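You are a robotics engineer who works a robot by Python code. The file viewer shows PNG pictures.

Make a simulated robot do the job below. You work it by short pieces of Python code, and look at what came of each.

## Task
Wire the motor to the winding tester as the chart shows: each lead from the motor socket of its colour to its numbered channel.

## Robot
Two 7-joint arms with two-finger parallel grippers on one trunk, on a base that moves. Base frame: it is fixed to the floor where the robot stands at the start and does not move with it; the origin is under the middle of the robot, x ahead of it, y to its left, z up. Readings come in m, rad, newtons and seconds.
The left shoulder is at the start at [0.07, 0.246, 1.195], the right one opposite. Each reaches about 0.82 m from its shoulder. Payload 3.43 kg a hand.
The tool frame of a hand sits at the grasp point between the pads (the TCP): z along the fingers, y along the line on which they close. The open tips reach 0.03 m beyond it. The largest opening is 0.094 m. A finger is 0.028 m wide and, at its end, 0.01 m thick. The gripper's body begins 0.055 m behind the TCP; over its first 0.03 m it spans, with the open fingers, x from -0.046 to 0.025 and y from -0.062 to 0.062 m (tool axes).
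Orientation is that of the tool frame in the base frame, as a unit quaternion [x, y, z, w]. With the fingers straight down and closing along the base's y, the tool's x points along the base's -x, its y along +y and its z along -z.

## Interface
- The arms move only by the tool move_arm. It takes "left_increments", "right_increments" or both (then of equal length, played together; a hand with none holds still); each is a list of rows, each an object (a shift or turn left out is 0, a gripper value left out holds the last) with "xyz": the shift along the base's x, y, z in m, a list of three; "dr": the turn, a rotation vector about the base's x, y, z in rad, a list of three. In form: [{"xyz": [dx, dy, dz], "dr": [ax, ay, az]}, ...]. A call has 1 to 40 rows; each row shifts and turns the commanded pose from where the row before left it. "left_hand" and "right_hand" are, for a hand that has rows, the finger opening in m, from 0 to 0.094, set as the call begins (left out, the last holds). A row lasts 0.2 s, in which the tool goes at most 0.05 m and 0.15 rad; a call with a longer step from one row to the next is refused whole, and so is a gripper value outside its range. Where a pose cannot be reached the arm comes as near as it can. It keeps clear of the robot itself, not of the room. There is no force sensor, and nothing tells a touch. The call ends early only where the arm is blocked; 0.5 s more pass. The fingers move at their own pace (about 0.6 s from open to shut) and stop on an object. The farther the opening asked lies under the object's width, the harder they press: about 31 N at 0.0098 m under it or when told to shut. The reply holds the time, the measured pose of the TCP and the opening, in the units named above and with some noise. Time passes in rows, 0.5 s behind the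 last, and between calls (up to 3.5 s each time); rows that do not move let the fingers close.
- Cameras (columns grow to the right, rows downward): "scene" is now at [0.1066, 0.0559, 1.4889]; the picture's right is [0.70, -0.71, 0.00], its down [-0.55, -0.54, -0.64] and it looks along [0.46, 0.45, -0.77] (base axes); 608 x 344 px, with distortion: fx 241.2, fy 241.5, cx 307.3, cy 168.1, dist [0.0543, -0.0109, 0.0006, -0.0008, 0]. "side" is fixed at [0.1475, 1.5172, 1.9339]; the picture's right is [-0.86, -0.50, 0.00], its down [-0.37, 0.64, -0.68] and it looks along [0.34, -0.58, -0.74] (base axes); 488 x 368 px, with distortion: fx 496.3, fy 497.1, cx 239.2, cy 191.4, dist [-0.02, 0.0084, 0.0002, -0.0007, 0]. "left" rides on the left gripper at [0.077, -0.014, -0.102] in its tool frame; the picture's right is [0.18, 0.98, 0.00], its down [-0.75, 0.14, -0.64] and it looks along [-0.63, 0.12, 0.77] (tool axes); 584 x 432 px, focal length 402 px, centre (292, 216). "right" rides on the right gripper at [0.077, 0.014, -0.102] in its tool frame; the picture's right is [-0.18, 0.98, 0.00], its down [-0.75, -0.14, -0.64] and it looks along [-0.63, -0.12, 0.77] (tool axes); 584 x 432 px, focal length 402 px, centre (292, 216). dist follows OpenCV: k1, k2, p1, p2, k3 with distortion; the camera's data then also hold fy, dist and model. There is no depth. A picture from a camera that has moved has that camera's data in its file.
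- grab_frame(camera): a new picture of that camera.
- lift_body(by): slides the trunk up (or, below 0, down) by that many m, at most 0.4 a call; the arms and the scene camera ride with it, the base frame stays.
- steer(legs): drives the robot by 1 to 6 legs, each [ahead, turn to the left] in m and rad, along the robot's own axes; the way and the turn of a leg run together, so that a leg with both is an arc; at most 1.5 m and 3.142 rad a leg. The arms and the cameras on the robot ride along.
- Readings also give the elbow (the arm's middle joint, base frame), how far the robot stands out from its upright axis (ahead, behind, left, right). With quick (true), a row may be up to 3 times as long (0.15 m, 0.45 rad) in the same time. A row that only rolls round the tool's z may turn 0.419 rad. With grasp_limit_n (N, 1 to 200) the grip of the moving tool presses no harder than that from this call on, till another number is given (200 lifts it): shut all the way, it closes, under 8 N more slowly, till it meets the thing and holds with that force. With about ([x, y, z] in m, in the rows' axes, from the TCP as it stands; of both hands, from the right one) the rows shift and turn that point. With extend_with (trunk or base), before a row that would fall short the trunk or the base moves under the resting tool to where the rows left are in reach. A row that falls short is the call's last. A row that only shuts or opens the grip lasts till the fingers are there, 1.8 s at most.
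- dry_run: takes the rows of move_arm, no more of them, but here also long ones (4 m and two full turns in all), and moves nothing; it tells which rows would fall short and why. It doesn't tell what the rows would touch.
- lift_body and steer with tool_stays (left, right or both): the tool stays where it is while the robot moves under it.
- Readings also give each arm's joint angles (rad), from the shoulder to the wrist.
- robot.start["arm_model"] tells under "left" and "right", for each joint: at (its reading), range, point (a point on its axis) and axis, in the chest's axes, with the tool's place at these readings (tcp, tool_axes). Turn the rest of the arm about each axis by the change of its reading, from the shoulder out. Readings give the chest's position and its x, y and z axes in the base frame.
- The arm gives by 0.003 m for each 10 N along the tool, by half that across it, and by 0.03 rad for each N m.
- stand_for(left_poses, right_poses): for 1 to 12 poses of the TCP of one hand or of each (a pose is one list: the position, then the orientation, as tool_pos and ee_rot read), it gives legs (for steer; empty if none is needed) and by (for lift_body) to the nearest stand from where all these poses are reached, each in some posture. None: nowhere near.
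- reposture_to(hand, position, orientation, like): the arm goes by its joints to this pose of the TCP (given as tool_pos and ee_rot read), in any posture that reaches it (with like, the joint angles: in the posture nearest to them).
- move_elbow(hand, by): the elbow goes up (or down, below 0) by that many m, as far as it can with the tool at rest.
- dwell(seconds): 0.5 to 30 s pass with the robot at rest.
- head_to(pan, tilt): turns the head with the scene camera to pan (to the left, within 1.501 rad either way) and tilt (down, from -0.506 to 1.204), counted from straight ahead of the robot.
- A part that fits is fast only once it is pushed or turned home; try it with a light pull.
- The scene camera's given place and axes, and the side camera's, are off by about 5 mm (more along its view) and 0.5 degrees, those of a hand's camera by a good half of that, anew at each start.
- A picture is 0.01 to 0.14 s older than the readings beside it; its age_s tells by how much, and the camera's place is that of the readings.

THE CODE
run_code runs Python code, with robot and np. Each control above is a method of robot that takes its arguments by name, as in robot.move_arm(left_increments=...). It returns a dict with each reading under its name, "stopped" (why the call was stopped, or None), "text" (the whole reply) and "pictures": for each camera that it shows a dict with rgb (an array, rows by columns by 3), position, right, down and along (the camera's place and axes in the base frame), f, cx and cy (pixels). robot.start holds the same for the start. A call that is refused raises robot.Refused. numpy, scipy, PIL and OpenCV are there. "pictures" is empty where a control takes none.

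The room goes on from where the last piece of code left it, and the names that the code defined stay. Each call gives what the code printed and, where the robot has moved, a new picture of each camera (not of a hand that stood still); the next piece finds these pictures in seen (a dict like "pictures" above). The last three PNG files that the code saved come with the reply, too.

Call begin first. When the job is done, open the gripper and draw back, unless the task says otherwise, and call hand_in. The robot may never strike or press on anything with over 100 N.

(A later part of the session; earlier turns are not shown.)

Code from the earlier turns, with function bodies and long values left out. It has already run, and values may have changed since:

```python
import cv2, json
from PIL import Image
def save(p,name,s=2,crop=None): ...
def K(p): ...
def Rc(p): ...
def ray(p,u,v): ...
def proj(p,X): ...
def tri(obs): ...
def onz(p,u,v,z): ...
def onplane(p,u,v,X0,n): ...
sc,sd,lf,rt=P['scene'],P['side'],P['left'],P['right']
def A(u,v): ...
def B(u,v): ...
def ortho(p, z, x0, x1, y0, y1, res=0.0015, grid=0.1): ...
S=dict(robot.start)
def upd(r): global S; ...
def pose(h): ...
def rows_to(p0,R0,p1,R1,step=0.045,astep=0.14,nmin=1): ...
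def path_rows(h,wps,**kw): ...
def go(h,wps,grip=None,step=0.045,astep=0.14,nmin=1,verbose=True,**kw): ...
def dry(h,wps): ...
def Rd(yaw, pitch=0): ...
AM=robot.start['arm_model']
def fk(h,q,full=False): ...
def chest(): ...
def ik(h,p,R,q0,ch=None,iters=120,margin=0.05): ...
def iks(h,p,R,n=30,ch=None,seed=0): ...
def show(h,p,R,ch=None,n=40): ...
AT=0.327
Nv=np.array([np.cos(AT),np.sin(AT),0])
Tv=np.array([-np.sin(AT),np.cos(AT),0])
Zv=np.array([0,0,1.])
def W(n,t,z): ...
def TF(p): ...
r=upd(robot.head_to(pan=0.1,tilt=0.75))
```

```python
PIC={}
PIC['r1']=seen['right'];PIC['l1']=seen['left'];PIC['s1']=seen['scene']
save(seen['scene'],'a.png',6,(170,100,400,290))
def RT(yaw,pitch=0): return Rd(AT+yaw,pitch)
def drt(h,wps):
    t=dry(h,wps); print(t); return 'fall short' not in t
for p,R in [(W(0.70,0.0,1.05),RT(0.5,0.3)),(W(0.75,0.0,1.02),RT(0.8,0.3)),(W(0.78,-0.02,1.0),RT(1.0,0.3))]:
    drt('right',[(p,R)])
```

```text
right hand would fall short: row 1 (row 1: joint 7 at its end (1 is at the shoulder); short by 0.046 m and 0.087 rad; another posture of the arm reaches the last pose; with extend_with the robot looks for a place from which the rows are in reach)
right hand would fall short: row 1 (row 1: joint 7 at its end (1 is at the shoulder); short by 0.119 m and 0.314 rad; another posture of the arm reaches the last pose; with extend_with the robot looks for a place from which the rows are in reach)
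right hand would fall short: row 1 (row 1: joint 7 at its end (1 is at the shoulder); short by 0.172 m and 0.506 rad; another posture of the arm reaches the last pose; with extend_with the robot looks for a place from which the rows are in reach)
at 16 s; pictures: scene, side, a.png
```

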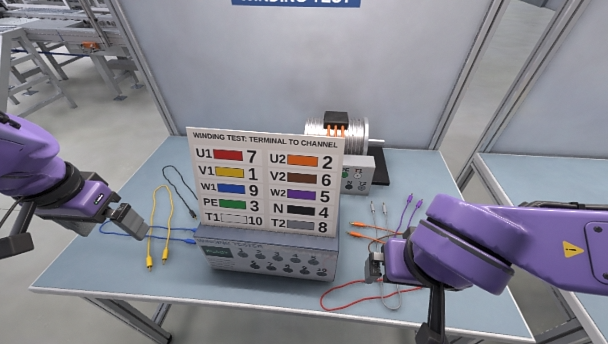

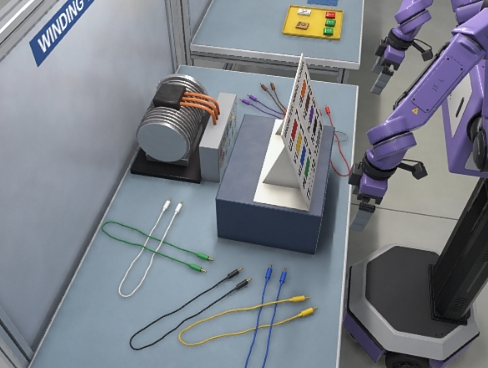

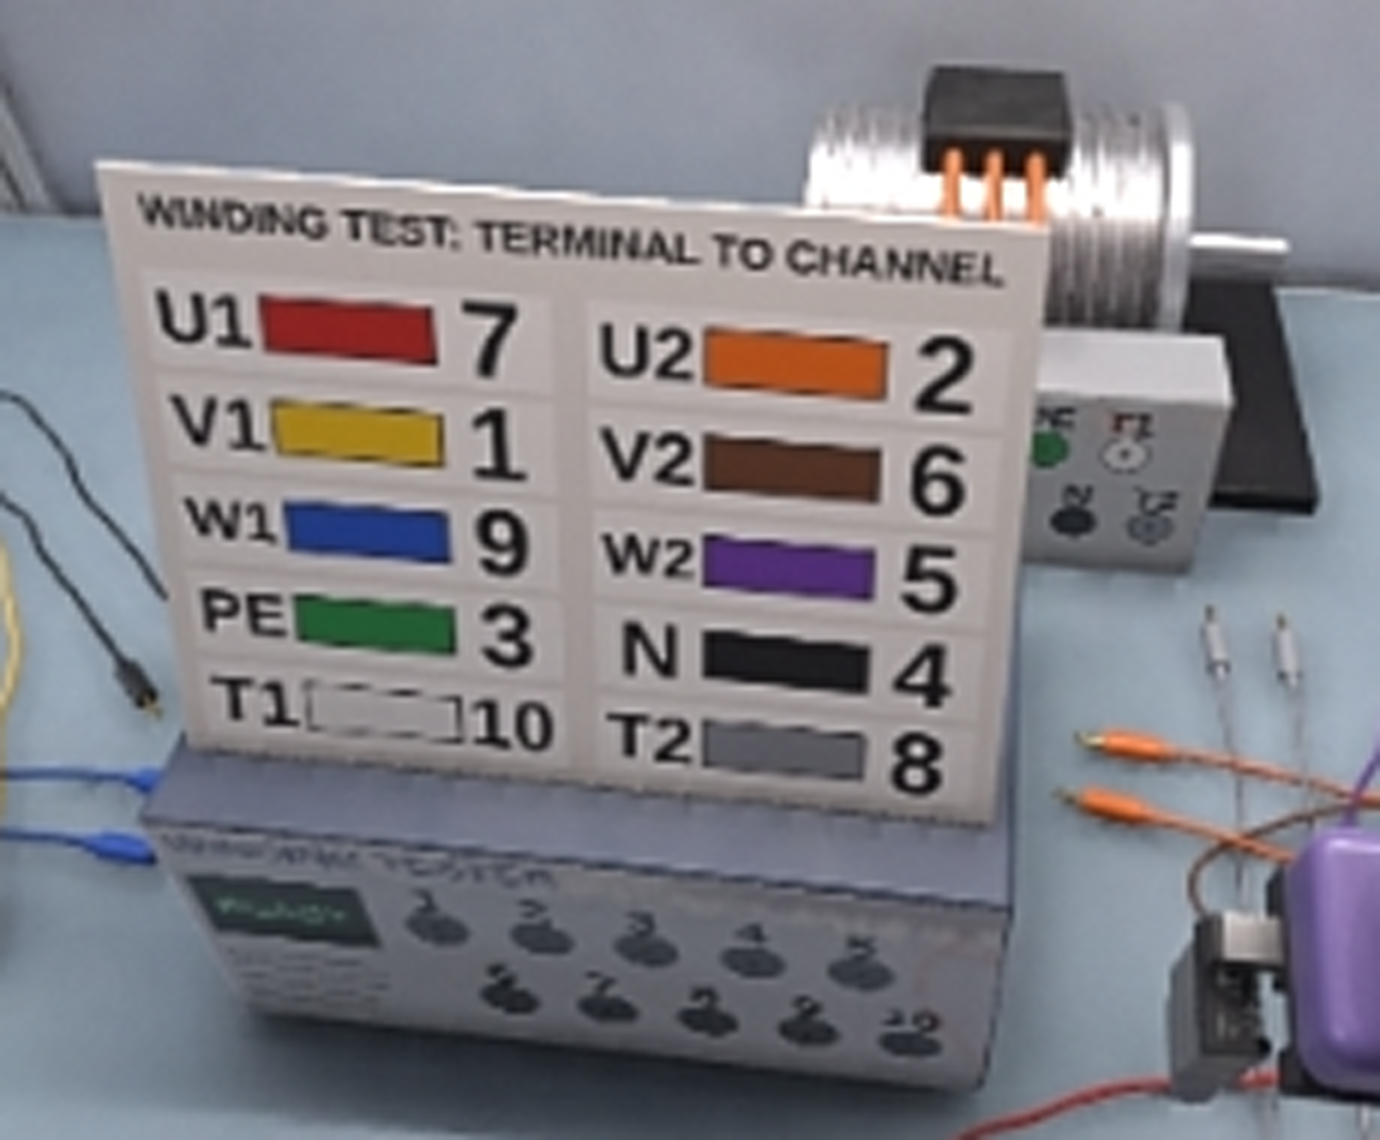

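```python
for p,R in [(W(0.62,-0.05,1.08),RT(0.0,0.4)),(W(0.75,0.0,1.02),RT(0.8,0.3))]:
    print('--'); show('right',p,R,n=25)
```

```text
--
[ 0.89  1.24  2.5   2.21 -1.21 -2.01  1.47] elbow [ 0.39 -0.15  1.14] margin 0.07
[ 1.12  1.31  2.24  2.21  0.71  1.89 -2.92] elbow [ 0.38 -0.16  1.17] margin 0.08
[ 1.33  1.34  2.02  2.21  0.78  1.82 -2.88] elbow [ 0.38 -0.16  1.19] margin 0.12
[ 1.56  1.36  1.77  2.21 -1.22 -1.75  1.39] elbow [ 0.38 -0.17  1.2 ] margin 0.31
[ 2.03  1.35  1.28  2.21 -1.21 -1.64  1.35] elbow [ 0.37 -0.17  1.23] margin 0.31
[-1.1   1.79 -1.88  2.21 -1.21 -1.64  1.35] elbow [ 0.37 -0.17  1.23] margin 0.05
[ 2.51  1.27  0.75  2.21 -1.19 -1.47  1.3 ] elbow [ 0.37 -0.16  1.27] margin 0.31
[ 2.89 -0.35 -0.29  2.21  1.14 -0.65 -0.76] elbow [0.27 0.19 1.45] margin 0.05
[ 2.89 -0.35 -0.29  2.21 -2.34  0.65  2.05] elbow [0.27 0.19 1.45] margin 0.05
--
[ 0.94  0.65  2.52  1.52 -1.31 -2.13  0.46] elbow [ 0.46 -0.02  1.07] margin 0.05
[ 0.94  0.65  2.52  1.52 -1.31 -2.13  0.46] elbow [ 0.46 -0.02  1.07] margin 0.05
[1.02 0.73 2.38 1.52 0.52 2.02 2.22] elbow [ 0.46 -0.03  1.09] margin 0.19
[ 1.08  0.76  2.29  1.52 -1.25 -1.95  0.41] elbow [ 0.46 -0.04  1.11] margin 0.28
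[1.38 0.88 1.84 1.52 0.99 1.67 2.45] elbow [ 0.47 -0.06  1.16] margin 0.56
[1.67 0.89 1.45 1.52 1.27 1.47 2.52] elbow [ 0.47 -0.06  1.21] margin 0.48
[ 1.71  0.89  1.4   1.52 -1.01 -1.44  0.22] elbow [ 0.47 -0.06  1.22] margin 0.99
[1.98 0.82 1.01 1.52 1.6  1.24 2.55] elbow [ 0.46 -0.05  1.27] margin 0.45
[-1.1   2.35 -2.21  1.52 -0.81 -1.19  0.06] elbow [ 0.46 -0.05  1.28] margin 0.05
[2.18 0.69 0.69 1.52 1.92 1.06 2.52] elbow [ 0.46 -0.03  1.31] margin 0.49
[2.19 0.68 0.68 1.52 1.93 1.05 2.51] elbow [ 0.46 -0.03  1.31] margin 0.49
[2.29 0.57 0.49 1.52 2.18 0.94 2.43] elbow [ 0.45 -0.    1.34] margin 0.57
[ 2.31 -0.34 -0.45  1.52 -2.41  1.11  1.35] elbow [0.39 0.22 1.36] margin 0.06
[2.39 0.28 0.16 1.52 2.81 0.81 2.11] elbow [0.43 0.06 1.38] margin 0.06
[ 2.4   0.24  0.12  1.52  0.17 -0.81 -0.66] elbow [0.43 0.07 1.38] margin 0.57
[ 2.41  0.07 -0.03  1.52  0.53 -0.83 -0.88] elbow [0.42 0.12 1.39] margin 0.47
at 16 s; pictures: none, as the robot has not moved
```

```python
p,R=W(0.60,-0.10,1.10),RT(0.0,0.4)
if drt('right',[(p,R)]):
    go('right',[(p,R)])
    q0=np.array(S['right_joint angles']); print(q0)
    q1,e=ik('right',p,R,[2.0,1.35,1.28,2.21,-1.21,-1.64,1.35]); print(q1,e)
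    c,C=chest()
    for s in np.linspace(0,1,7): print(TF(c+C@fk('right',q0+(q1-q0)*s)[0]))
```

```text
every row is in reach
right at [0.6003 0.0993 1.1021] err [-0.0265  1.279   2.1   ] mm [0.006 0.001 0.004] grip 0.0937
[ 2.67   1.503  0.717  2.22   1.002  1.698 -2.965]
[ 2.0726  1.5252  1.3234  2.2248 -1.1167 -1.7454  1.2353] 8.888332533195162e-06
[ 0.6005 -0.0998  1.1014]
[ 0.695  -0.1058  1.1879]
[ 0.7111 -0.0537  1.2831]
[0.6669 0.0251 1.3072]
[0.6141 0.066  1.242 ]
[0.5926 0.0211 1.1442]
[ 0.5999 -0.1     1.1   ]
at 18 s; pictures: scene, right, side
```

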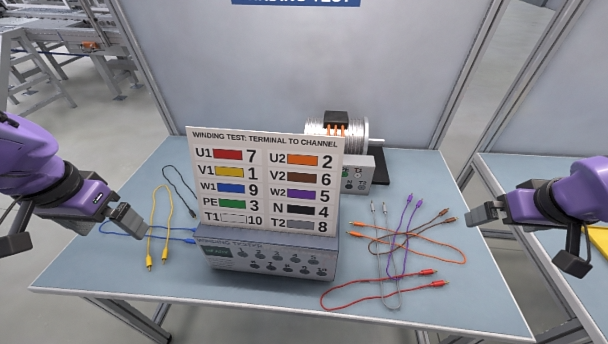

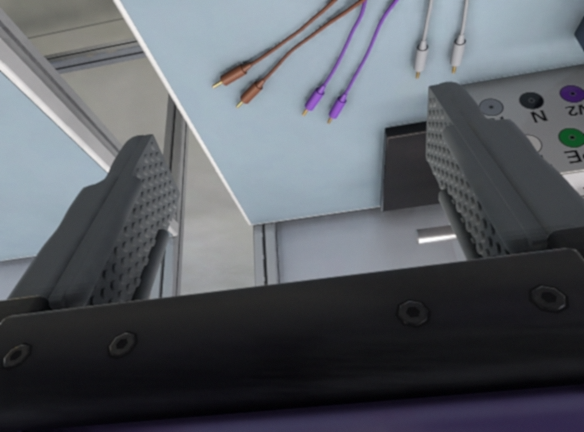

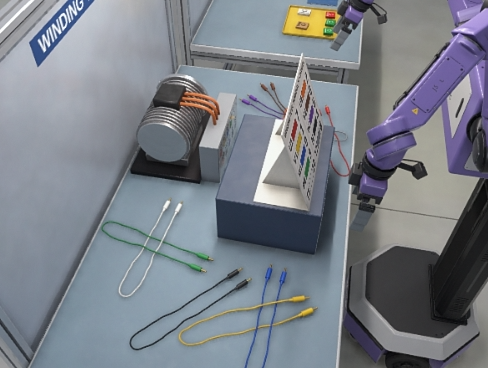

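```python
PIC['r2']=seen['right'];PIC['s2']=seen['scene']
r=upd(robot.reposture_to(hand='right',position=p.tolist(),orientation=R.as_quat().tolist(),like=q1.tolist()))
print(S['right_joint angles'])
p,R=W(0.76,0.02,0.98),RT(0.8,0.3)
if drt('right',[(p,R)]): go('right',[(p,R)])
print(S['right_joint angles'])
```

```text
[2.428, 1.515, 0.97, 2.217, -1.1, -1.731, 1.222]
every row is in reach
right at [0.7132 0.2646 0.979 ] err [-0.1037  1.5452 -1.    ] mm [ 0.006 -0.    -0.002] grip 0.0937
[1.852, 0.763, 1.068, 1.473, -0.946, -1.168, 0.113]
at 25 s; pictures: scene, right, side
```

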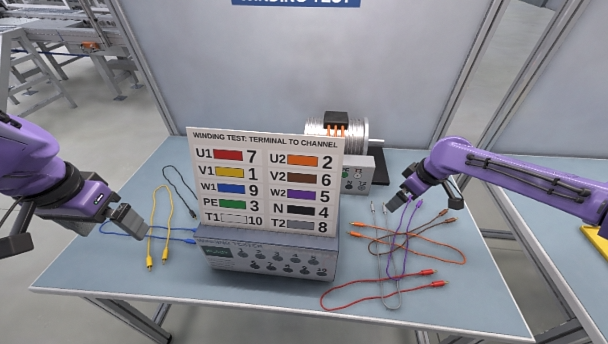

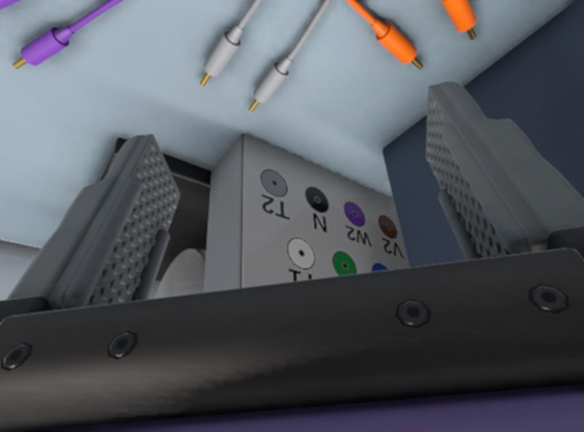

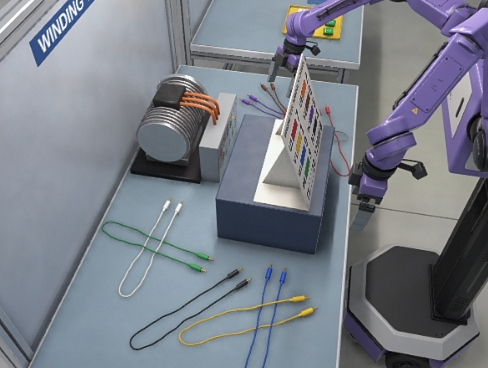

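```python
PIC['r3']=seen['right']
p,R=W(0.84,0.01,0.98),RT(1.2,0.55)
if drt('right',[(p,R)]): go('right',[(p,R)])
print(S['right_joint angles'])
r=robot.grab_frame(camera='right'); PIC['r4']=r['pictures']['right']
save(PIC['r3'],'a.png',2); save(PIC['r4'],'b.png',2)
```

```text
every row is in reach
right at [0.7929 0.2787 0.9809] err [ 0.6235 -0.581   0.9   ] mm [-0.003  0.     0.001] grip 0.0937
[1.576, 0.572, 1.353, 0.84, -0.559, -1.328, -0.73]
at 26 s; pictures: scene, right, side, a.png, b.png
```

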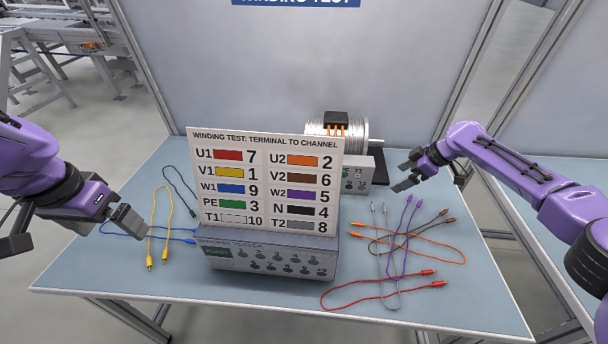

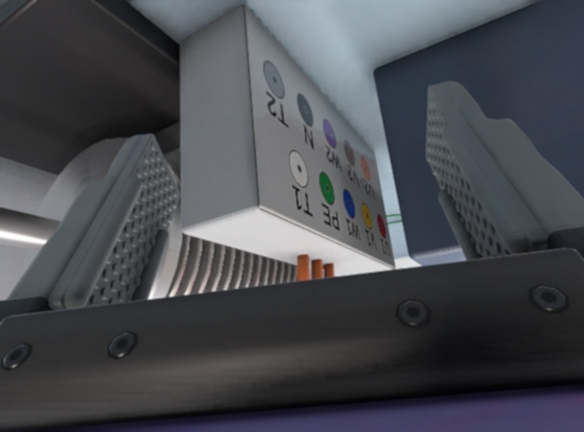

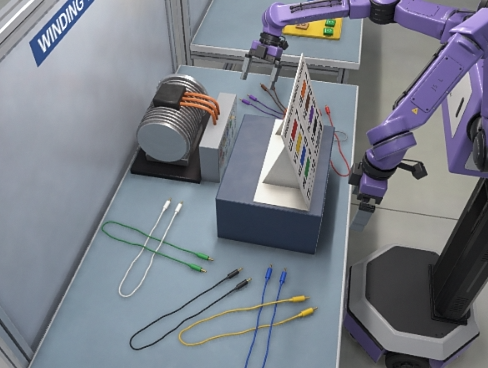

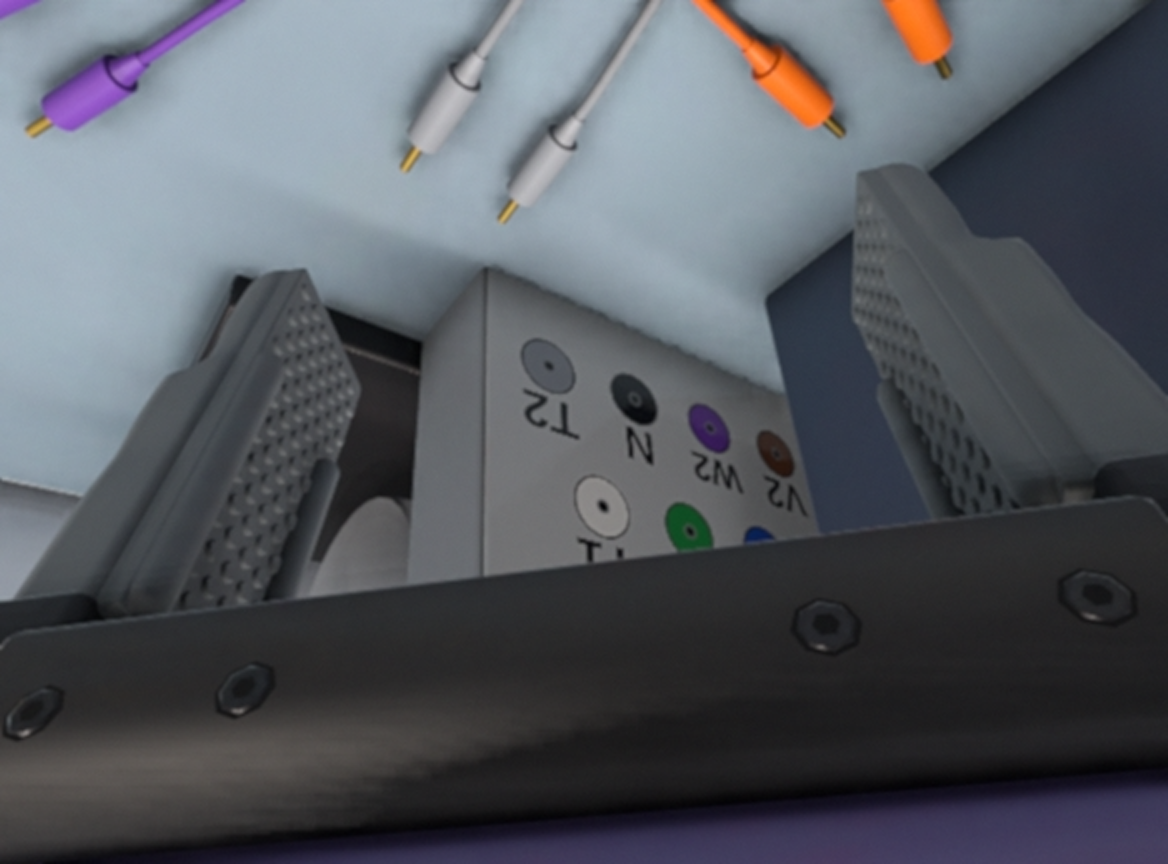

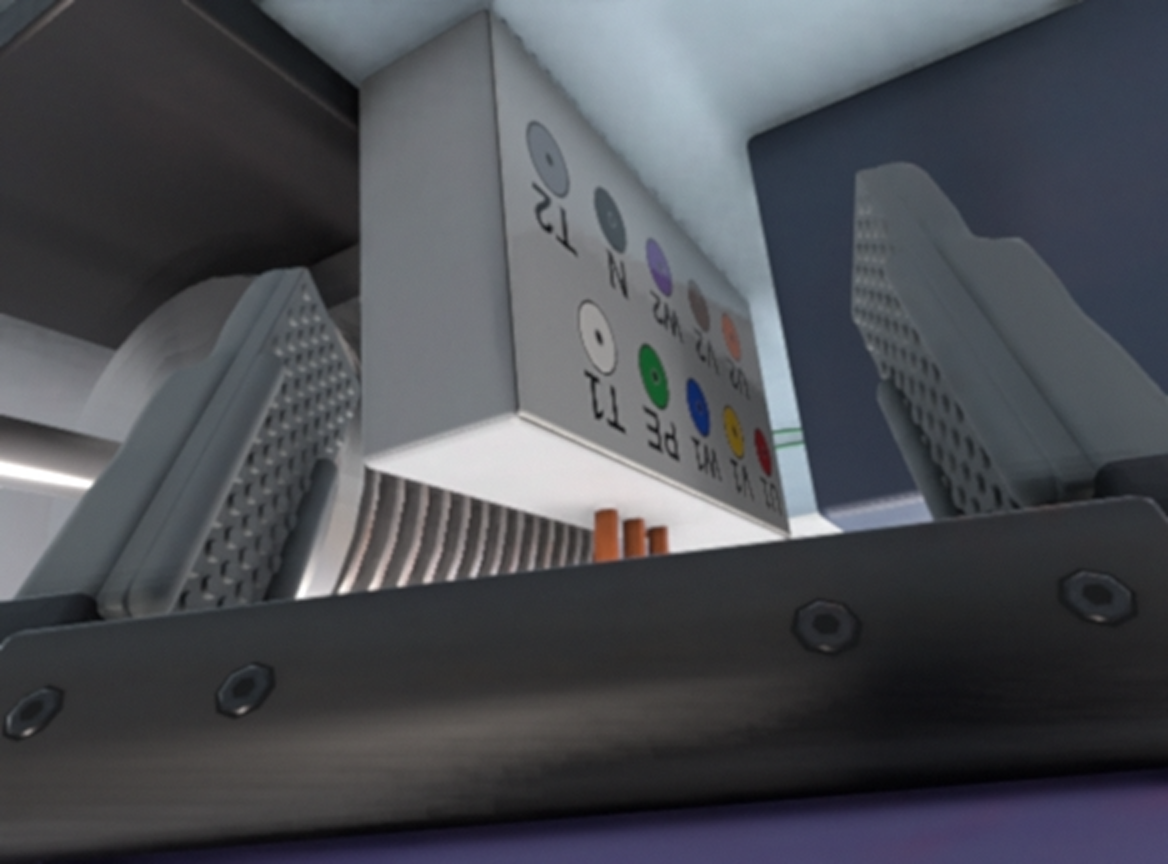

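```python
def h2(k,u,v): return (PIC[k],(u+0.5)/2-0.5,(v+0.5)/2-0.5)
def pt(name,obs):
    X,e=tri(obs); print(name,TF(X),e); return X
pt('T2',[h2('r3',549,366),h2('r4',549,160),(PIC['r2'],491,107),(PIC['r1'],337,235)])
pt('N',[h2('r3',634,399),h2('r4',611,220),(PIC['r2'],531,100),(PIC['r1'],367,231)])
pt('W2',[h2('r3',709,428),h2('r4',659,267),(PIC['r2'],572,94),(PIC['r1'],396,227)])
pt('V2',[h2('r3',775,454),h2('r4',699,305)])
pt('T1',[h2('r3',603,507),h2('r4',598,338),(PIC['r1'],357,268)])
pt('PE',[h2('r3',690,531),h2('r4',654,376),(PIC['r2'],572,138),(PIC['r1'],389,263)])
pt('box bottom front right',[h2('r3',487,267),h2('r4',489,10)])
pt('tester bottom back right',[h2('r3',767,298),h2('r4',749,142),(PIC['r1'],391,190)])
for nm,u,v in [('box top fr',518,414),('box top fl',789,535),('U1',764,451),('V1',734,431),('W1',698,406),('U2',732,335)]:
    print(nm,TF(onplane(*h2('r4',u,v),W(0.91,0,0),Nv)))
for nm,u,v in [('grey tip',503,220),('grey body front',519,198),('body back',563,138),('relief end',578,118),('orange tip',842,134),('ob front',822,113),('ob back',768,62),('o relief',750,46)]:
    print(nm,TF(onz(*h2('r3',u,v),0.807)))
```

```text
T2 [0.9041 0.1152 0.8409] [0.0013, 0.001, 0.0013, 0.0009]
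N [0.904  0.162  0.8411] [0.0012, 0.0008, 0.0012, 0.0011]
W2 [0.9029 0.2069 0.8426] [0.0006, 0.0007, 0.0015, 0.0007]
V2 [0.9021 0.2513 0.8439] [0.0005, 0.0005]
T1 [0.9039 0.1378 0.9033] [0.0005, 0.0008, 0.0007]
PE [0.9037 0.1852 0.9028] [0.0009, 0.0003, 0.0011, 0.0004]
box bottom front right [0.903  0.082  0.7998] [0.0004, 0.0004]
tester bottom back right [0.8522 0.2028 0.8037] [0.0031, 0.0025, 0.0055]
box top fr [0.91   0.0922 0.9426]
box top fl [0.91   0.3727 0.9429]
U1 [0.91   0.3511 0.8956]
V1 [0.91   0.3001 0.8959]
W1 [0.91   0.2501 0.8957]
U2 [0.91   0.3268 0.8293]
grey tip [0.8709 0.0712 0.807 ]
grey body front [0.858  0.0707 0.807 ]
body back [0.8261 0.0697 0.807 ]
relief end [0.8164 0.0694 0.807 ]
orange tip [0.7688 0.1546 0.807 ]
ob front [0.767  0.1414 0.807 ]
ob back [0.7639 0.1104 0.807 ]
o relief [0.7632 0.1012 0.807 ]
at 26 s; pictures: none, as the robot has not moved
```

```python
wps=[(W(0.70,0.03,1.0),RT(1.4,0.7)),(W(0.605,0.10,0.93),RT(np.pi/2,0.9)),(W(0.605,0.15,0.92),RT(np.pi/2,0.9))]
if drt('right',wps): go('right',wps,grip=0.0)
print(S['right_joint angles'],S['right_elbow'])
```

```text
every row is in reach
right at [0.5261 0.3355 0.9194] err [ 1.3393 -0.8796 -0.6   ] mm [ 0.006  0.003 -0.002] grip 0.0
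[1.36, 1.014, 1.365, 1.885, -0.714, -0.764, -1.019] [0.445, -0.0948, 1.1489]
at 28 s; pictures: scene, right, side
```

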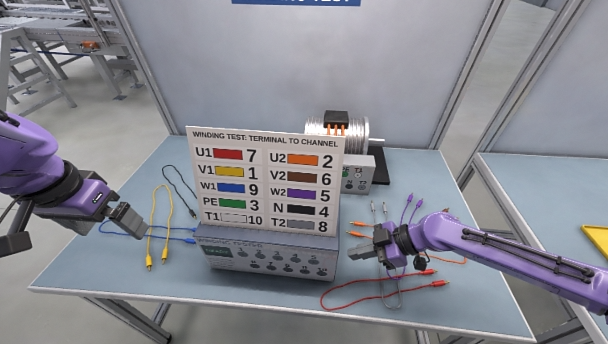

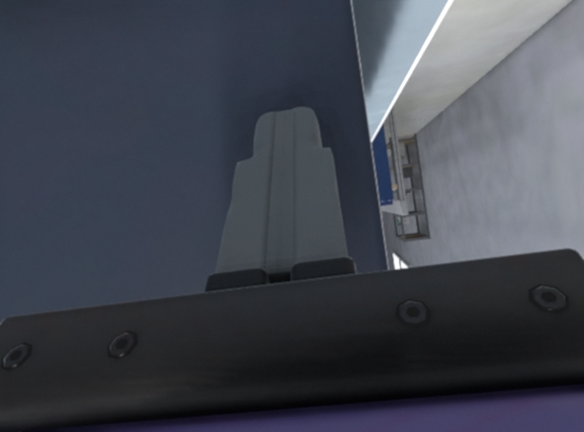

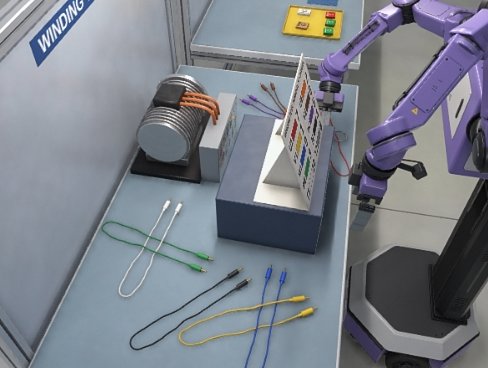

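```python
def step(h,d=(0,0,0),dr=(0,0,0),n=1,grip=None,**kw):
    a={h+'_increments':[{'xyz':(np.array(d,float)/n).tolist(),'dr':(np.array(dr,float)/n).tolist()}]*n}
    if grip is not None: a[h+'_hand']=grip
    return upd(robot.move_arm(**a,**kw))
step('right')
p0,R0=pose('right'); cmd=0
for i in range(20):
    d=0.004 if i<3 else 0.002
    r=step('right',Tv*d); cmd+=d
    p,R=pose('right'); lag=cmd-(p-p0)@Tv
    print('%.3f'%cmd,TF(p),'lag %.1f mm'%(lag*1000),np.round(TF((R*R0.inv()).as_rotvec()),3))
    if lag>0.005 or r['stopped']: break
```

```text
0.004 [0.6044 0.1529 0.9191] lag -0.7 mm [0. 0. 0.]
0.008 [0.6045 0.1577 0.92  ] lag -1.5 mm [0. 0. 0.]
0.012 [0.6053 0.1608 0.9192] lag -0.6 mm [0. 0. 0.]
0.014 [0.6046 0.1633 0.9194] lag -1.1 mm [-0.001 -0.001 -0.001]
0.016 [0.6052 0.1646 0.9204] lag -0.4 mm [0. 0. 0.]
0.018 [0.6054 0.1676 0.9201] lag -1.4 mm [0. 0. 0.]
0.020 [0.6063 0.1687 0.9192] lag -0.5 mm [0. 0. 0.]
0.022 [0.6059 0.1702 0.9196] lag -0.0 mm [0. 0. 0.]
0.024 [0.6063 0.1739 0.9197] lag -1.7 mm [-0.001  0.001 -0.001]
0.026 [0.6063 0.1741 0.9199] lag 0.1 mm [-0.002 -0.    -0.002]
0.028 [0.6062 0.1741 0.9199] lag 2.1 mm [-0.    -0.001 -0.004]
0.030 [0.6062 0.1741 0.9199] lag 4.1 mm [-0.002 -0.002 -0.006]
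0.032 [0.6062 0.1741 0.9199] lag 6.1 mm [-0.002 -0.003 -0.003]
at 36 s; pictures: scene, right, left, side
```

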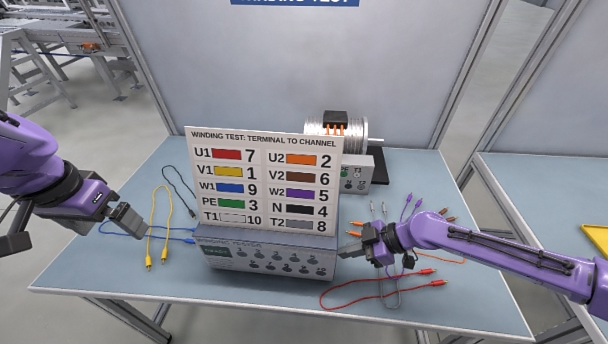

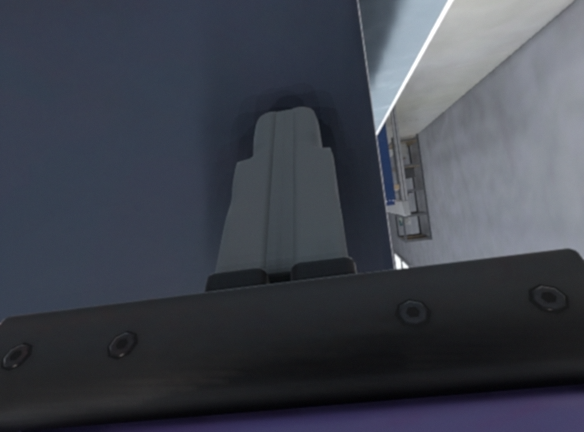

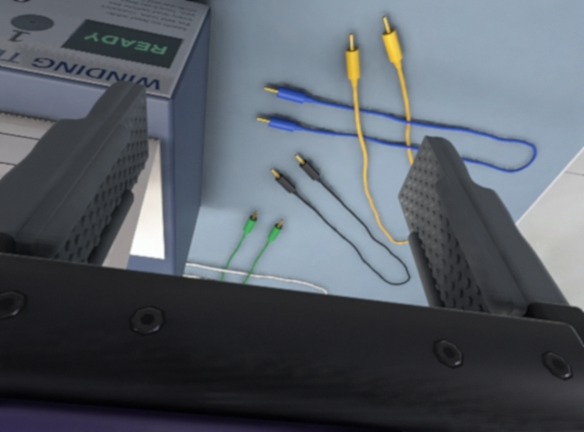

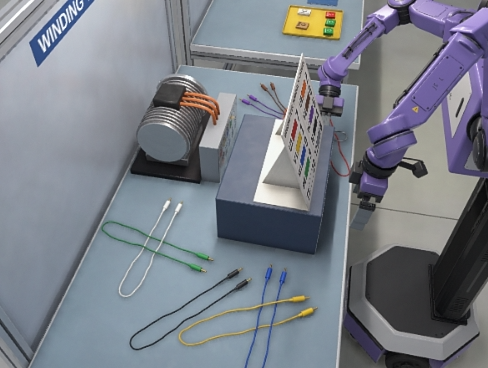

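```python
print(S['chest position'],S['chest axes'],S['robot x, y, heading'])
for i in range(3):
    r=step('right',Tv*0.0017); cmd+=0.0017
    p,R=pose('right'); lag=cmd-(p-p0)@Tv
    print('%.3f'%cmd,TF(p),'lag %.1f mm'%(lag*1000),np.round(TF((R*R0.inv()).as_rotvec()),3),S['chest position'],S['chest axes'][0])
    if r['stopped']: break
r=step('right',-Tv*0.04,n=2); print(r['text'])
```

```text
[0.064, 0.2784, 1.1926] [[0.9493, 0.3144, 0.0005], [-0.3144, 0.9493, 0.0027], [0.0004, -0.0027, 1.0]] [0.0603, 0.2795, 0.322]
0.034 [0.6063 0.1742 0.9199] lag 7.7 mm [-0.002 -0.    -0.002] [0.0641, 0.2782, 1.1926] [0.9493, 0.3144, 0.0004]
0.035 [0.6063 0.1742 0.92  ] lag 9.4 mm [-0.004  0.    -0.002] [0.0649, 0.2774, 1.1918] [0.9493, 0.3144, 0.0006]
0.037 [0.6063 0.1742 0.92  ] lag 11.1 mm [-0.004 -0.001 -0.004] [0.0638, 0.2767, 1.1923] [0.9493, 0.3143, 0.0006]
time_s: 38.4
left_tool_pos: [0.2804, 0.7672, 1.1212]
left_ee_rot: [-0.158, 0.986, 0.009, 0.06]
left_grip_width: 0.0939
left_joint angles: [2.953, -0.361, -0.689, 2.251, 0.895, -1.121, -0.695]
left_elbow: [0.1472, 0.481, 1.4594]
right_tool_pos: [0.5269, 0.3323, 0.9206]
right_ee_rot: [0.73, -0.525, -0.355, -0.256]
right_grip_width: 0.0
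right_joint angles: [1.382, 1.023, 1.346, 1.89, -0.695, -0.764, -1.033]
right_elbow: [0.4452, -0.0954, 1.1539]
right joints allow a turn about the tool's z of: [5.236, -2.269]
trunk travel left (down, up): [-0.775, 0.065]
robot x, y, heading: [0.0603, 0.2795, 0.324]
stands out: [0.513, 0.272, 0.456, 0.55]
chest position: [0.0637, 0.2813, 1.1927]
chest axes: [[0.949, 0.3153, -0.0003], [-0.3153, 0.949, -0.0001], [0.0003, 0.0002, 1.0]]
head pan, tilt: [0.098, 0.75]
at 38 s; pictures: scene, right, side
```

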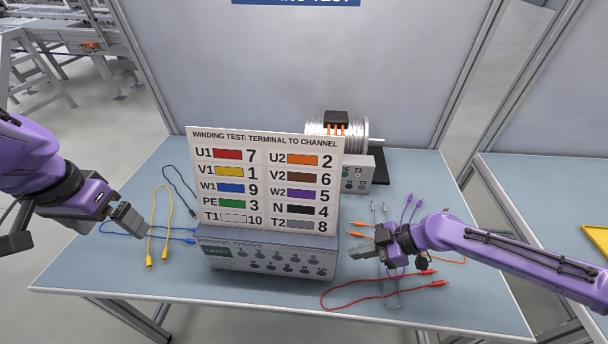

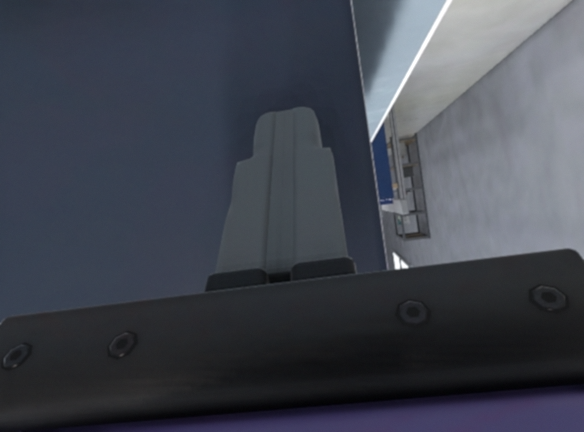

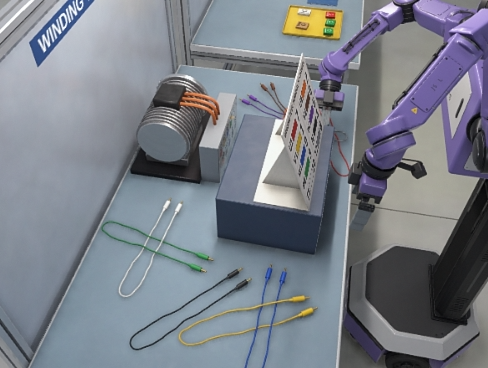

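```python
def orthoT(p,z,n0,n1,t0,t1,res=0.0005,grid=0.05):
    ns=np.arange(n1,n0,-res); ts=np.arange(t1,t0,-res)
    X,Y=np.meshgrid(ns,ts,indexing='ij')
    pts=X.reshape(-1,1)*Nv+Y.reshape(-1,1)*Tv+z*Zv
    uv=fproj(p,pts).reshape(X.shape+(2,)).astype(np.float32)
    im=np.ascontiguousarray(cv2.remap(p['rgb'],uv[...,0],uv[...,1],cv2.INTER_CUBIC))
    if grid:
      for g in np.arange(np.ceil(n0/grid)*grid,n1,grid):
        r=int(round((n1-g)/res)); cv2.line(im,(0,r),(14,r),(255,0,255),1); cv2.putText(im,'%.2f'%g,(16,r+4),0,0.45,(255,0,255),1)
        for g2 in np.arange(np.ceil(t0/grid)*grid,t1,grid):
            cv2.drawMarker(im,(int(round((t1-g2)/res)),r),(255,0,255),cv2.MARKER_CROSS,5)
      for g in np.arange(np.ceil(t0/grid)*grid,t1,grid):
        c=int(round((t1-g)/res)); cv2.line(im,(c,0),(c,10),(255,0,255),1); cv2.putText(im,'%.2f'%g,(c-14,24),0,0.45,(255,0,255),1)
    return im
def fproj(p,X):
    c=(np.atleast_2d(X)-p['position'])@Rc(p); z=np.maximum(c[:,2],1e-4); x=c[:,0]/z;y=c[:,1]/z
    d=p.get('dist')
    if d is not None:
        r2=x*x+y*y; k=1+d[0]*r2+d[1]*r2*r2
        x,y=x*k+2*d[2]*x*y+d[3]*(r2+2*x*x),y*k+d[2]*(r2+2*y*y)+2*d[3]*x*y
    return np.stack([p['f']*x+p['cx'],p.get('fy',p['f'])*y+p['cy']],1)
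Image.fromarray(orthoT(PIC['s2'],0.803,0.48,1.0,-0.25,0.3)).save('a.png')
Image.fromarray(orthoT(sd,0.803,0.48,1.22,0.4,1.1,res=0.0006)).save('b.png')
```

```text
at 38 s; pictures: a.png, b.png
```

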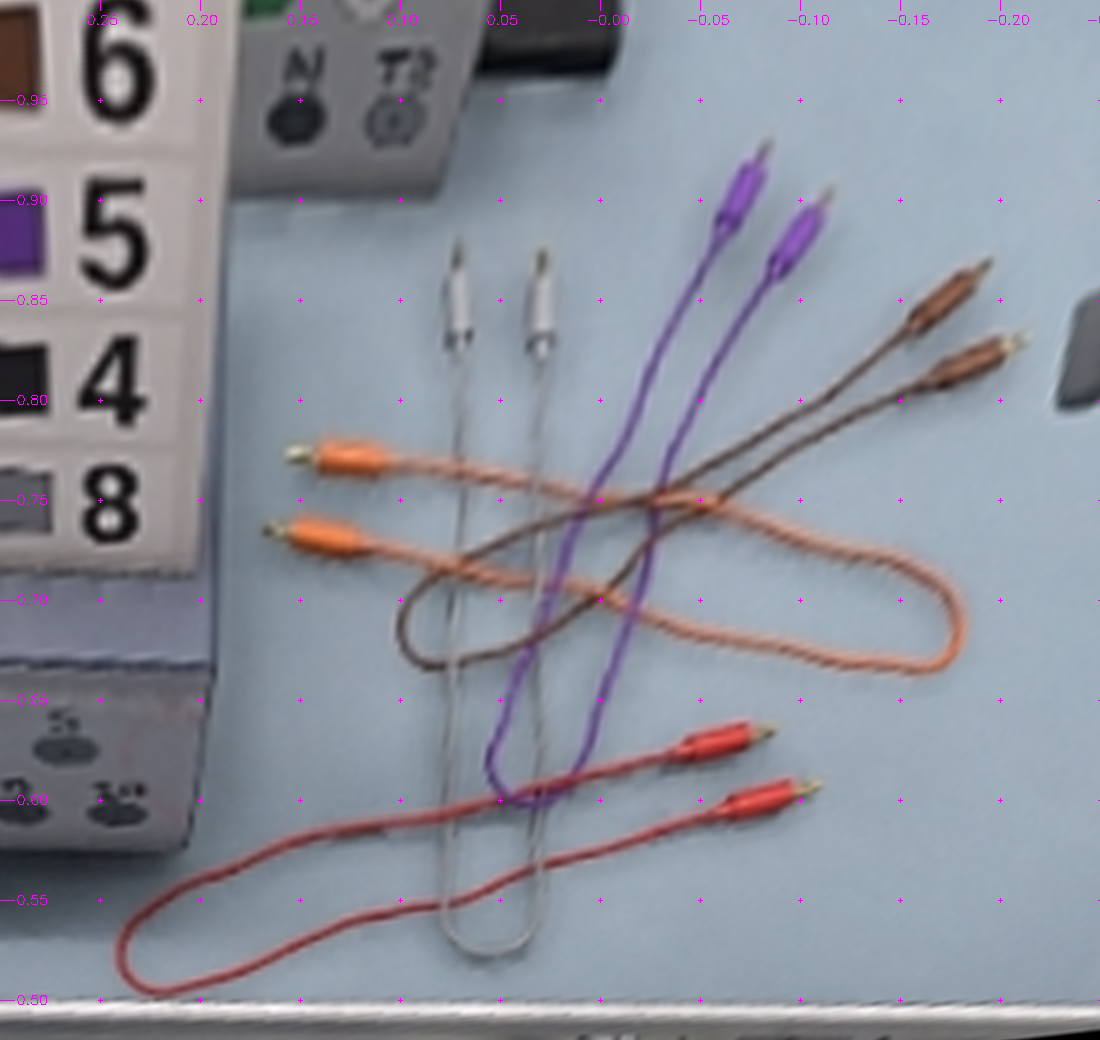

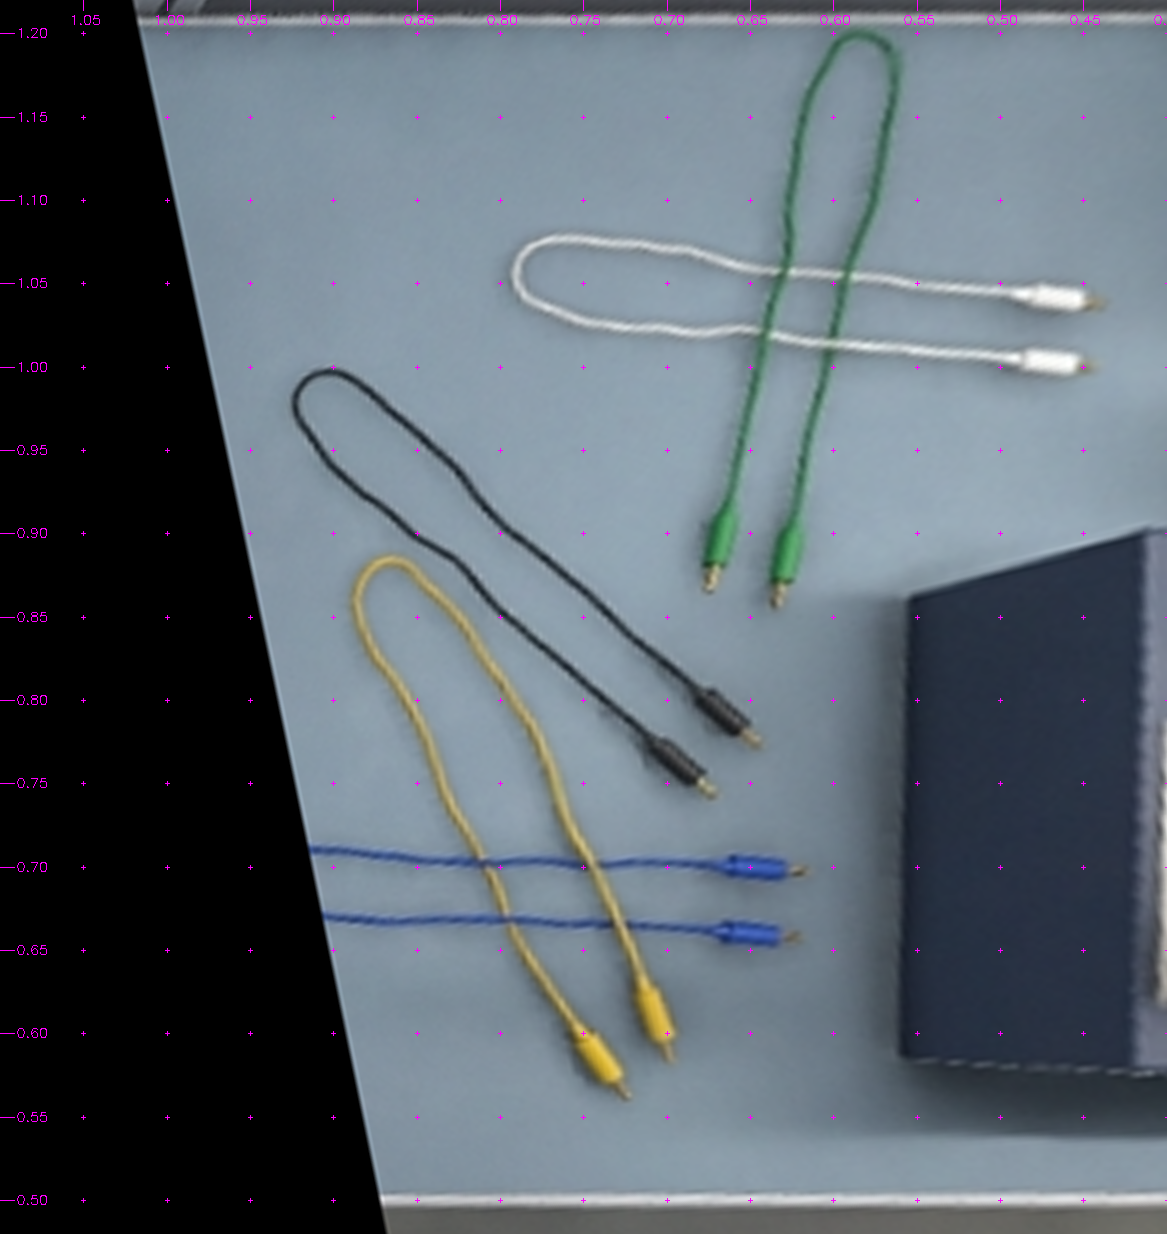

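```python
def jpath(h,q1,n=7):
    q0=np.array(S[h+'_joint angles']); c,C=chest()
    for s in np.linspace(0,1,n):
        P_,Q,pts,_=fk(h,q0+(np.array(q1)-q0)*s,True); print('tcp',TF(c+C@P_),'wrist',TF(c+C@pts[5]),'elbow',TF(c+C@pts[3]))
p,R=W(0.55,0.70,1.08),RT(0.2,0.4)
show('left',p,R,n=30)
q1,e=ik('left',p,R,[2.0,1.35,1.28,2.21,-1.21,-1.64,1.35]); print(q1,e); jpath('left',q1)
```

```text
[-0.12  0.94 -2.48  2.25  0.05  2.55  2.52] elbow [-0.02  0.77  1.04] margin 0.08
[2.92 2.13 0.71 2.24 0.24 2.4  2.67] elbow [-0.04  0.78  1.05] margin 0.05
[ 2.92  2.13  0.71  2.24 -1.09 -2.4   1.35] elbow [-0.04  0.78  1.05] margin 0.05
[-1.06  1.24 -1.8   2.24 -1.16 -1.86  1.14] elbow [-0.09  0.79  1.15] margin 0.09
[ 0.93  2.02  2.28  2.24 -1.12 -1.37  0.96] elbow [-0.1   0.77  1.27] margin 0.27
[ 0.91  2.03  2.3   2.24  1.26  1.35 -2.95] elbow [-0.1   0.77  1.27] margin 0.05
[ 0.91  2.03  2.3   2.24  1.26  1.35 -2.95] elbow [-0.1   0.77  1.27] margin 0.05
[ 0.74  2.1   2.4   2.24 -1.09 -1.23  0.9 ] elbow [-0.1   0.76  1.3 ] margin 0.16
[ 0.74  2.11  2.41  2.24 -1.09 -1.23  0.9 ] elbow [-0.1   0.76  1.3 ] margin 0.16
[ 0.53  2.26  2.52  2.24 -1.02 -1.02  0.79] elbow [-0.08  0.74  1.35] margin 0.05
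[ 0.53  2.26  2.52  2.24 -1.02 -1.02  0.79] elbow [-0.08  0.74  1.35] margin 0.05
[ 0.53  2.26  2.52  2.24  1.58  1.02 -2.9 ] elbow [-0.08  0.74  1.35] margin 0.05
[ 2.61 -0.35 -0.92  2.24 -2.14  0.99  1.48] elbow [0.23 0.51 1.43] margin 0.05
[ 2.61 -0.35 -0.92  2.24 -2.14  0.99  1.48] elbow [0.23 0.51 1.43] margin 0.05
[ 2.92 -0.07 -0.71  2.24  0.95 -0.61 -0.94] elbow [0.13 0.56 1.47] margin 0.05
[ 2.92 -0.07 -0.71  2.24  0.95 -0.61 -0.94] elbow [0.13 0.56 1.47] margin 0.05
[ 2.094   1.8982  1.3329  2.2442 -1.1583 -1.8617  1.1401] 9.155427610324058e-06
tcp [0.5107 0.6368 1.1214] wrist [0.4877 0.6373 1.31  ] elbow [0.2961 0.4065 1.461 ]
tcp [0.4544 0.5531 1.0249] wrist [0.5294 0.5977 1.1937] elbow [0.3428 0.5056 1.4572]
tcp [0.4142 0.4924 0.9976] wrist [0.5395 0.5333 1.1344] elbow [0.3714 0.6017 1.4169]
tcp [0.4213 0.4608 0.9961] wrist [0.5432 0.4911 1.1386] elbow [0.3706 0.6852 1.3513]
tcp [0.4746 0.4648 1.0091] wrist [0.5475 0.5057 1.1797] elbow [0.3345 0.7471 1.275 ]
tcp [0.5421 0.5388 1.0386] wrist [0.5345 0.5805 1.2238] elbow [0.2645 0.7793 1.2042]
tcp [0.55 0.7  1.08] wrist [0.4775 0.6853 1.255 ] elbow [0.1702 0.7753 1.1538]
at 38 s; pictures: none, as the robot has not moved
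```

```python
wps=[(W(0.60,0.05,1.02),RT(1.2,0.7))]
if drt('right',wps): go('right',wps)
upd(robot.steer(legs=[[-0.25,0]]))
p,R=W(0.36,0.55,1.05),RT(0.0,0.5)
q1,e=ik('left',p,R,[1.8,1.35,1.5,2.21,-1.21,-1.64,1.35]); print(q1,e); jpath('left',q1)
r=upd(robot.reposture_to(hand='left',position=p.tolist(),orientation=R.as_quat().tolist(),like=q1.tolist())); print(r['text'])
```

```text
every row is in reach
right at [0.5515 0.2414 1.0185] err [-0.646   1.3274 -1.5   ] mm [0.003 0.001 0.004] grip 0.0
[ 1.7559  1.5026  1.4736  2.3361 -1.4314 -1.5411  1.3378] 1.6466051129147965e-05
tcp [0.2619 0.6389 1.1208] wrist [0.2384 0.6391 1.3093] elbow [0.0469 0.4078 1.4594]
tcp [0.1969 0.5601 1.0089] wrist [0.2808 0.5852 1.1775] elbow [0.1087 0.487  1.4486]
tcp [0.1446 0.4986 0.9656] wrist [0.2775 0.5065 1.1011] elbow [0.1538 0.5652 1.4077]
tcp [0.1406 0.4496 0.9497] wrist [0.2667 0.4437 1.0916] elbow [0.1708 0.6384 1.3478]
tcp [0.1907 0.4161 0.9538] wrist [0.2694 0.4286 1.1263] elbow [0.1537 0.7021 1.283 ]
tcp [0.2811 0.4371 0.9862] wrist [0.278  0.4701 1.1733] elbow [0.1025 0.7511 1.2281]
tcp [0.36 0.55 1.05] wrist [0.2689 0.55   1.2168] elbow [0.0245 0.7793 1.1972]
time_s: 46.5
left_tool_pos: [0.165, 0.6359, 1.0496]
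left_ee_rot: [-0.157, 0.956, 0.039, 0.244]
left_grip_width: 0.0939
left_joint angles: [2.007, 1.494, 1.227, 2.33, -1.419, -1.527, 1.333]
left_elbow: [-0.2272, 0.7456, 1.2012]
right_tool_pos: [0.312, 0.1622, 1.0194]
right_ee_rot: [-0.65, 0.678, 0.238, 0.247]
right_grip_width: 0.0
right_joint angles: [1.784, 1.372, 1.272, 2.183, -0.977, -0.988, -0.29]
right_elbow: [0.1373, -0.2474, 1.1981]
trunk travel left (down, up): [-0.772, 0.068]
robot x, y, heading: [-0.175, 0.2035, 0.313]
stands out: [0.489, 0.272, 0.601, 0.594]
chest position: [-0.1741, 0.202, 1.1878]
chest axes: [[0.9494, 0.314, -0.0001], [-0.314, 0.9494, 0.0], [0.0001, 0.0, 1.0]]
head pan, tilt: [0.098, 0.75]
at 46 s; pictures: scene, right, left, side
```

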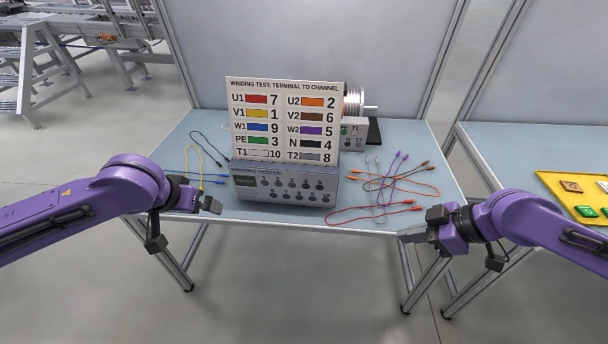

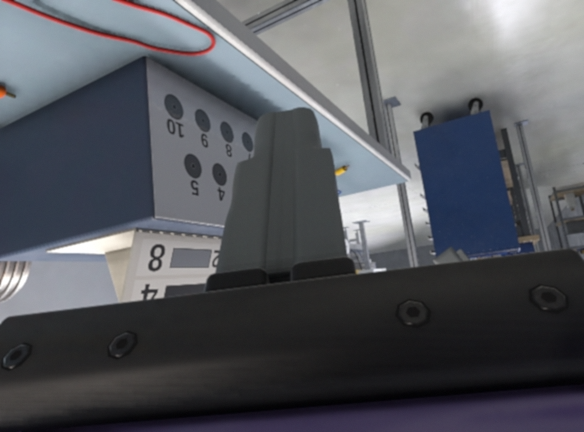

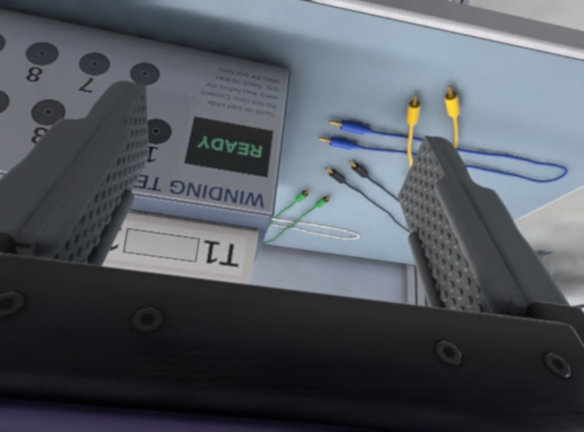

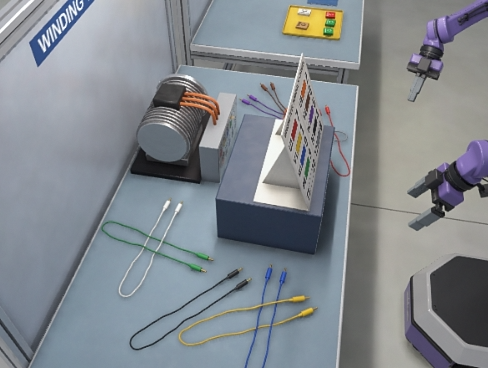

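```python
PIC['l2']=seen['left']; PIC['r5']=seen['right']
save(PIC['l2']['rgb'][::-1,::-1].copy(),'a.png',5,(290,210,450,390))
wr=[(W(0.36,0.10,0.97),RT(0.0,0.0))]
wl=[(W(0.38,0.34,1.10),RT(-np.pi/2,0.9))]
if drt('right',wr): go('right',wr,grip=0.015)
if drt('left',wl): go('left',wl)
r=robot.grab_frame(camera='left'); PIC['g1']=r['pictures']['left']; save(PIC['g1'],'b.png',2)
print(S['left_joint angles'],S['right_joint angles'])
```

```text
every row is in reach
right at [0.3093 0.2107 0.9698] err [ 0.4967  0.3657 -0.2   ] mm [ 0.003 -0.006  0.   ] grip 0.0149
every row is in reach
left at [0.2481 0.4447 1.1004] err [-2.5547  0.6592  0.4   ] mm [-0.001 -0.005  0.003] grip 0.0939
[1.728, 1.051, 1.449, 1.929, -0.529, -1.058, -0.651] [1.958, 0.698, 1.028, 1.927, -0.977, -1.428, 1.515]
at 52 s; pictures: scene, right, left, side, a.png, b.png
```

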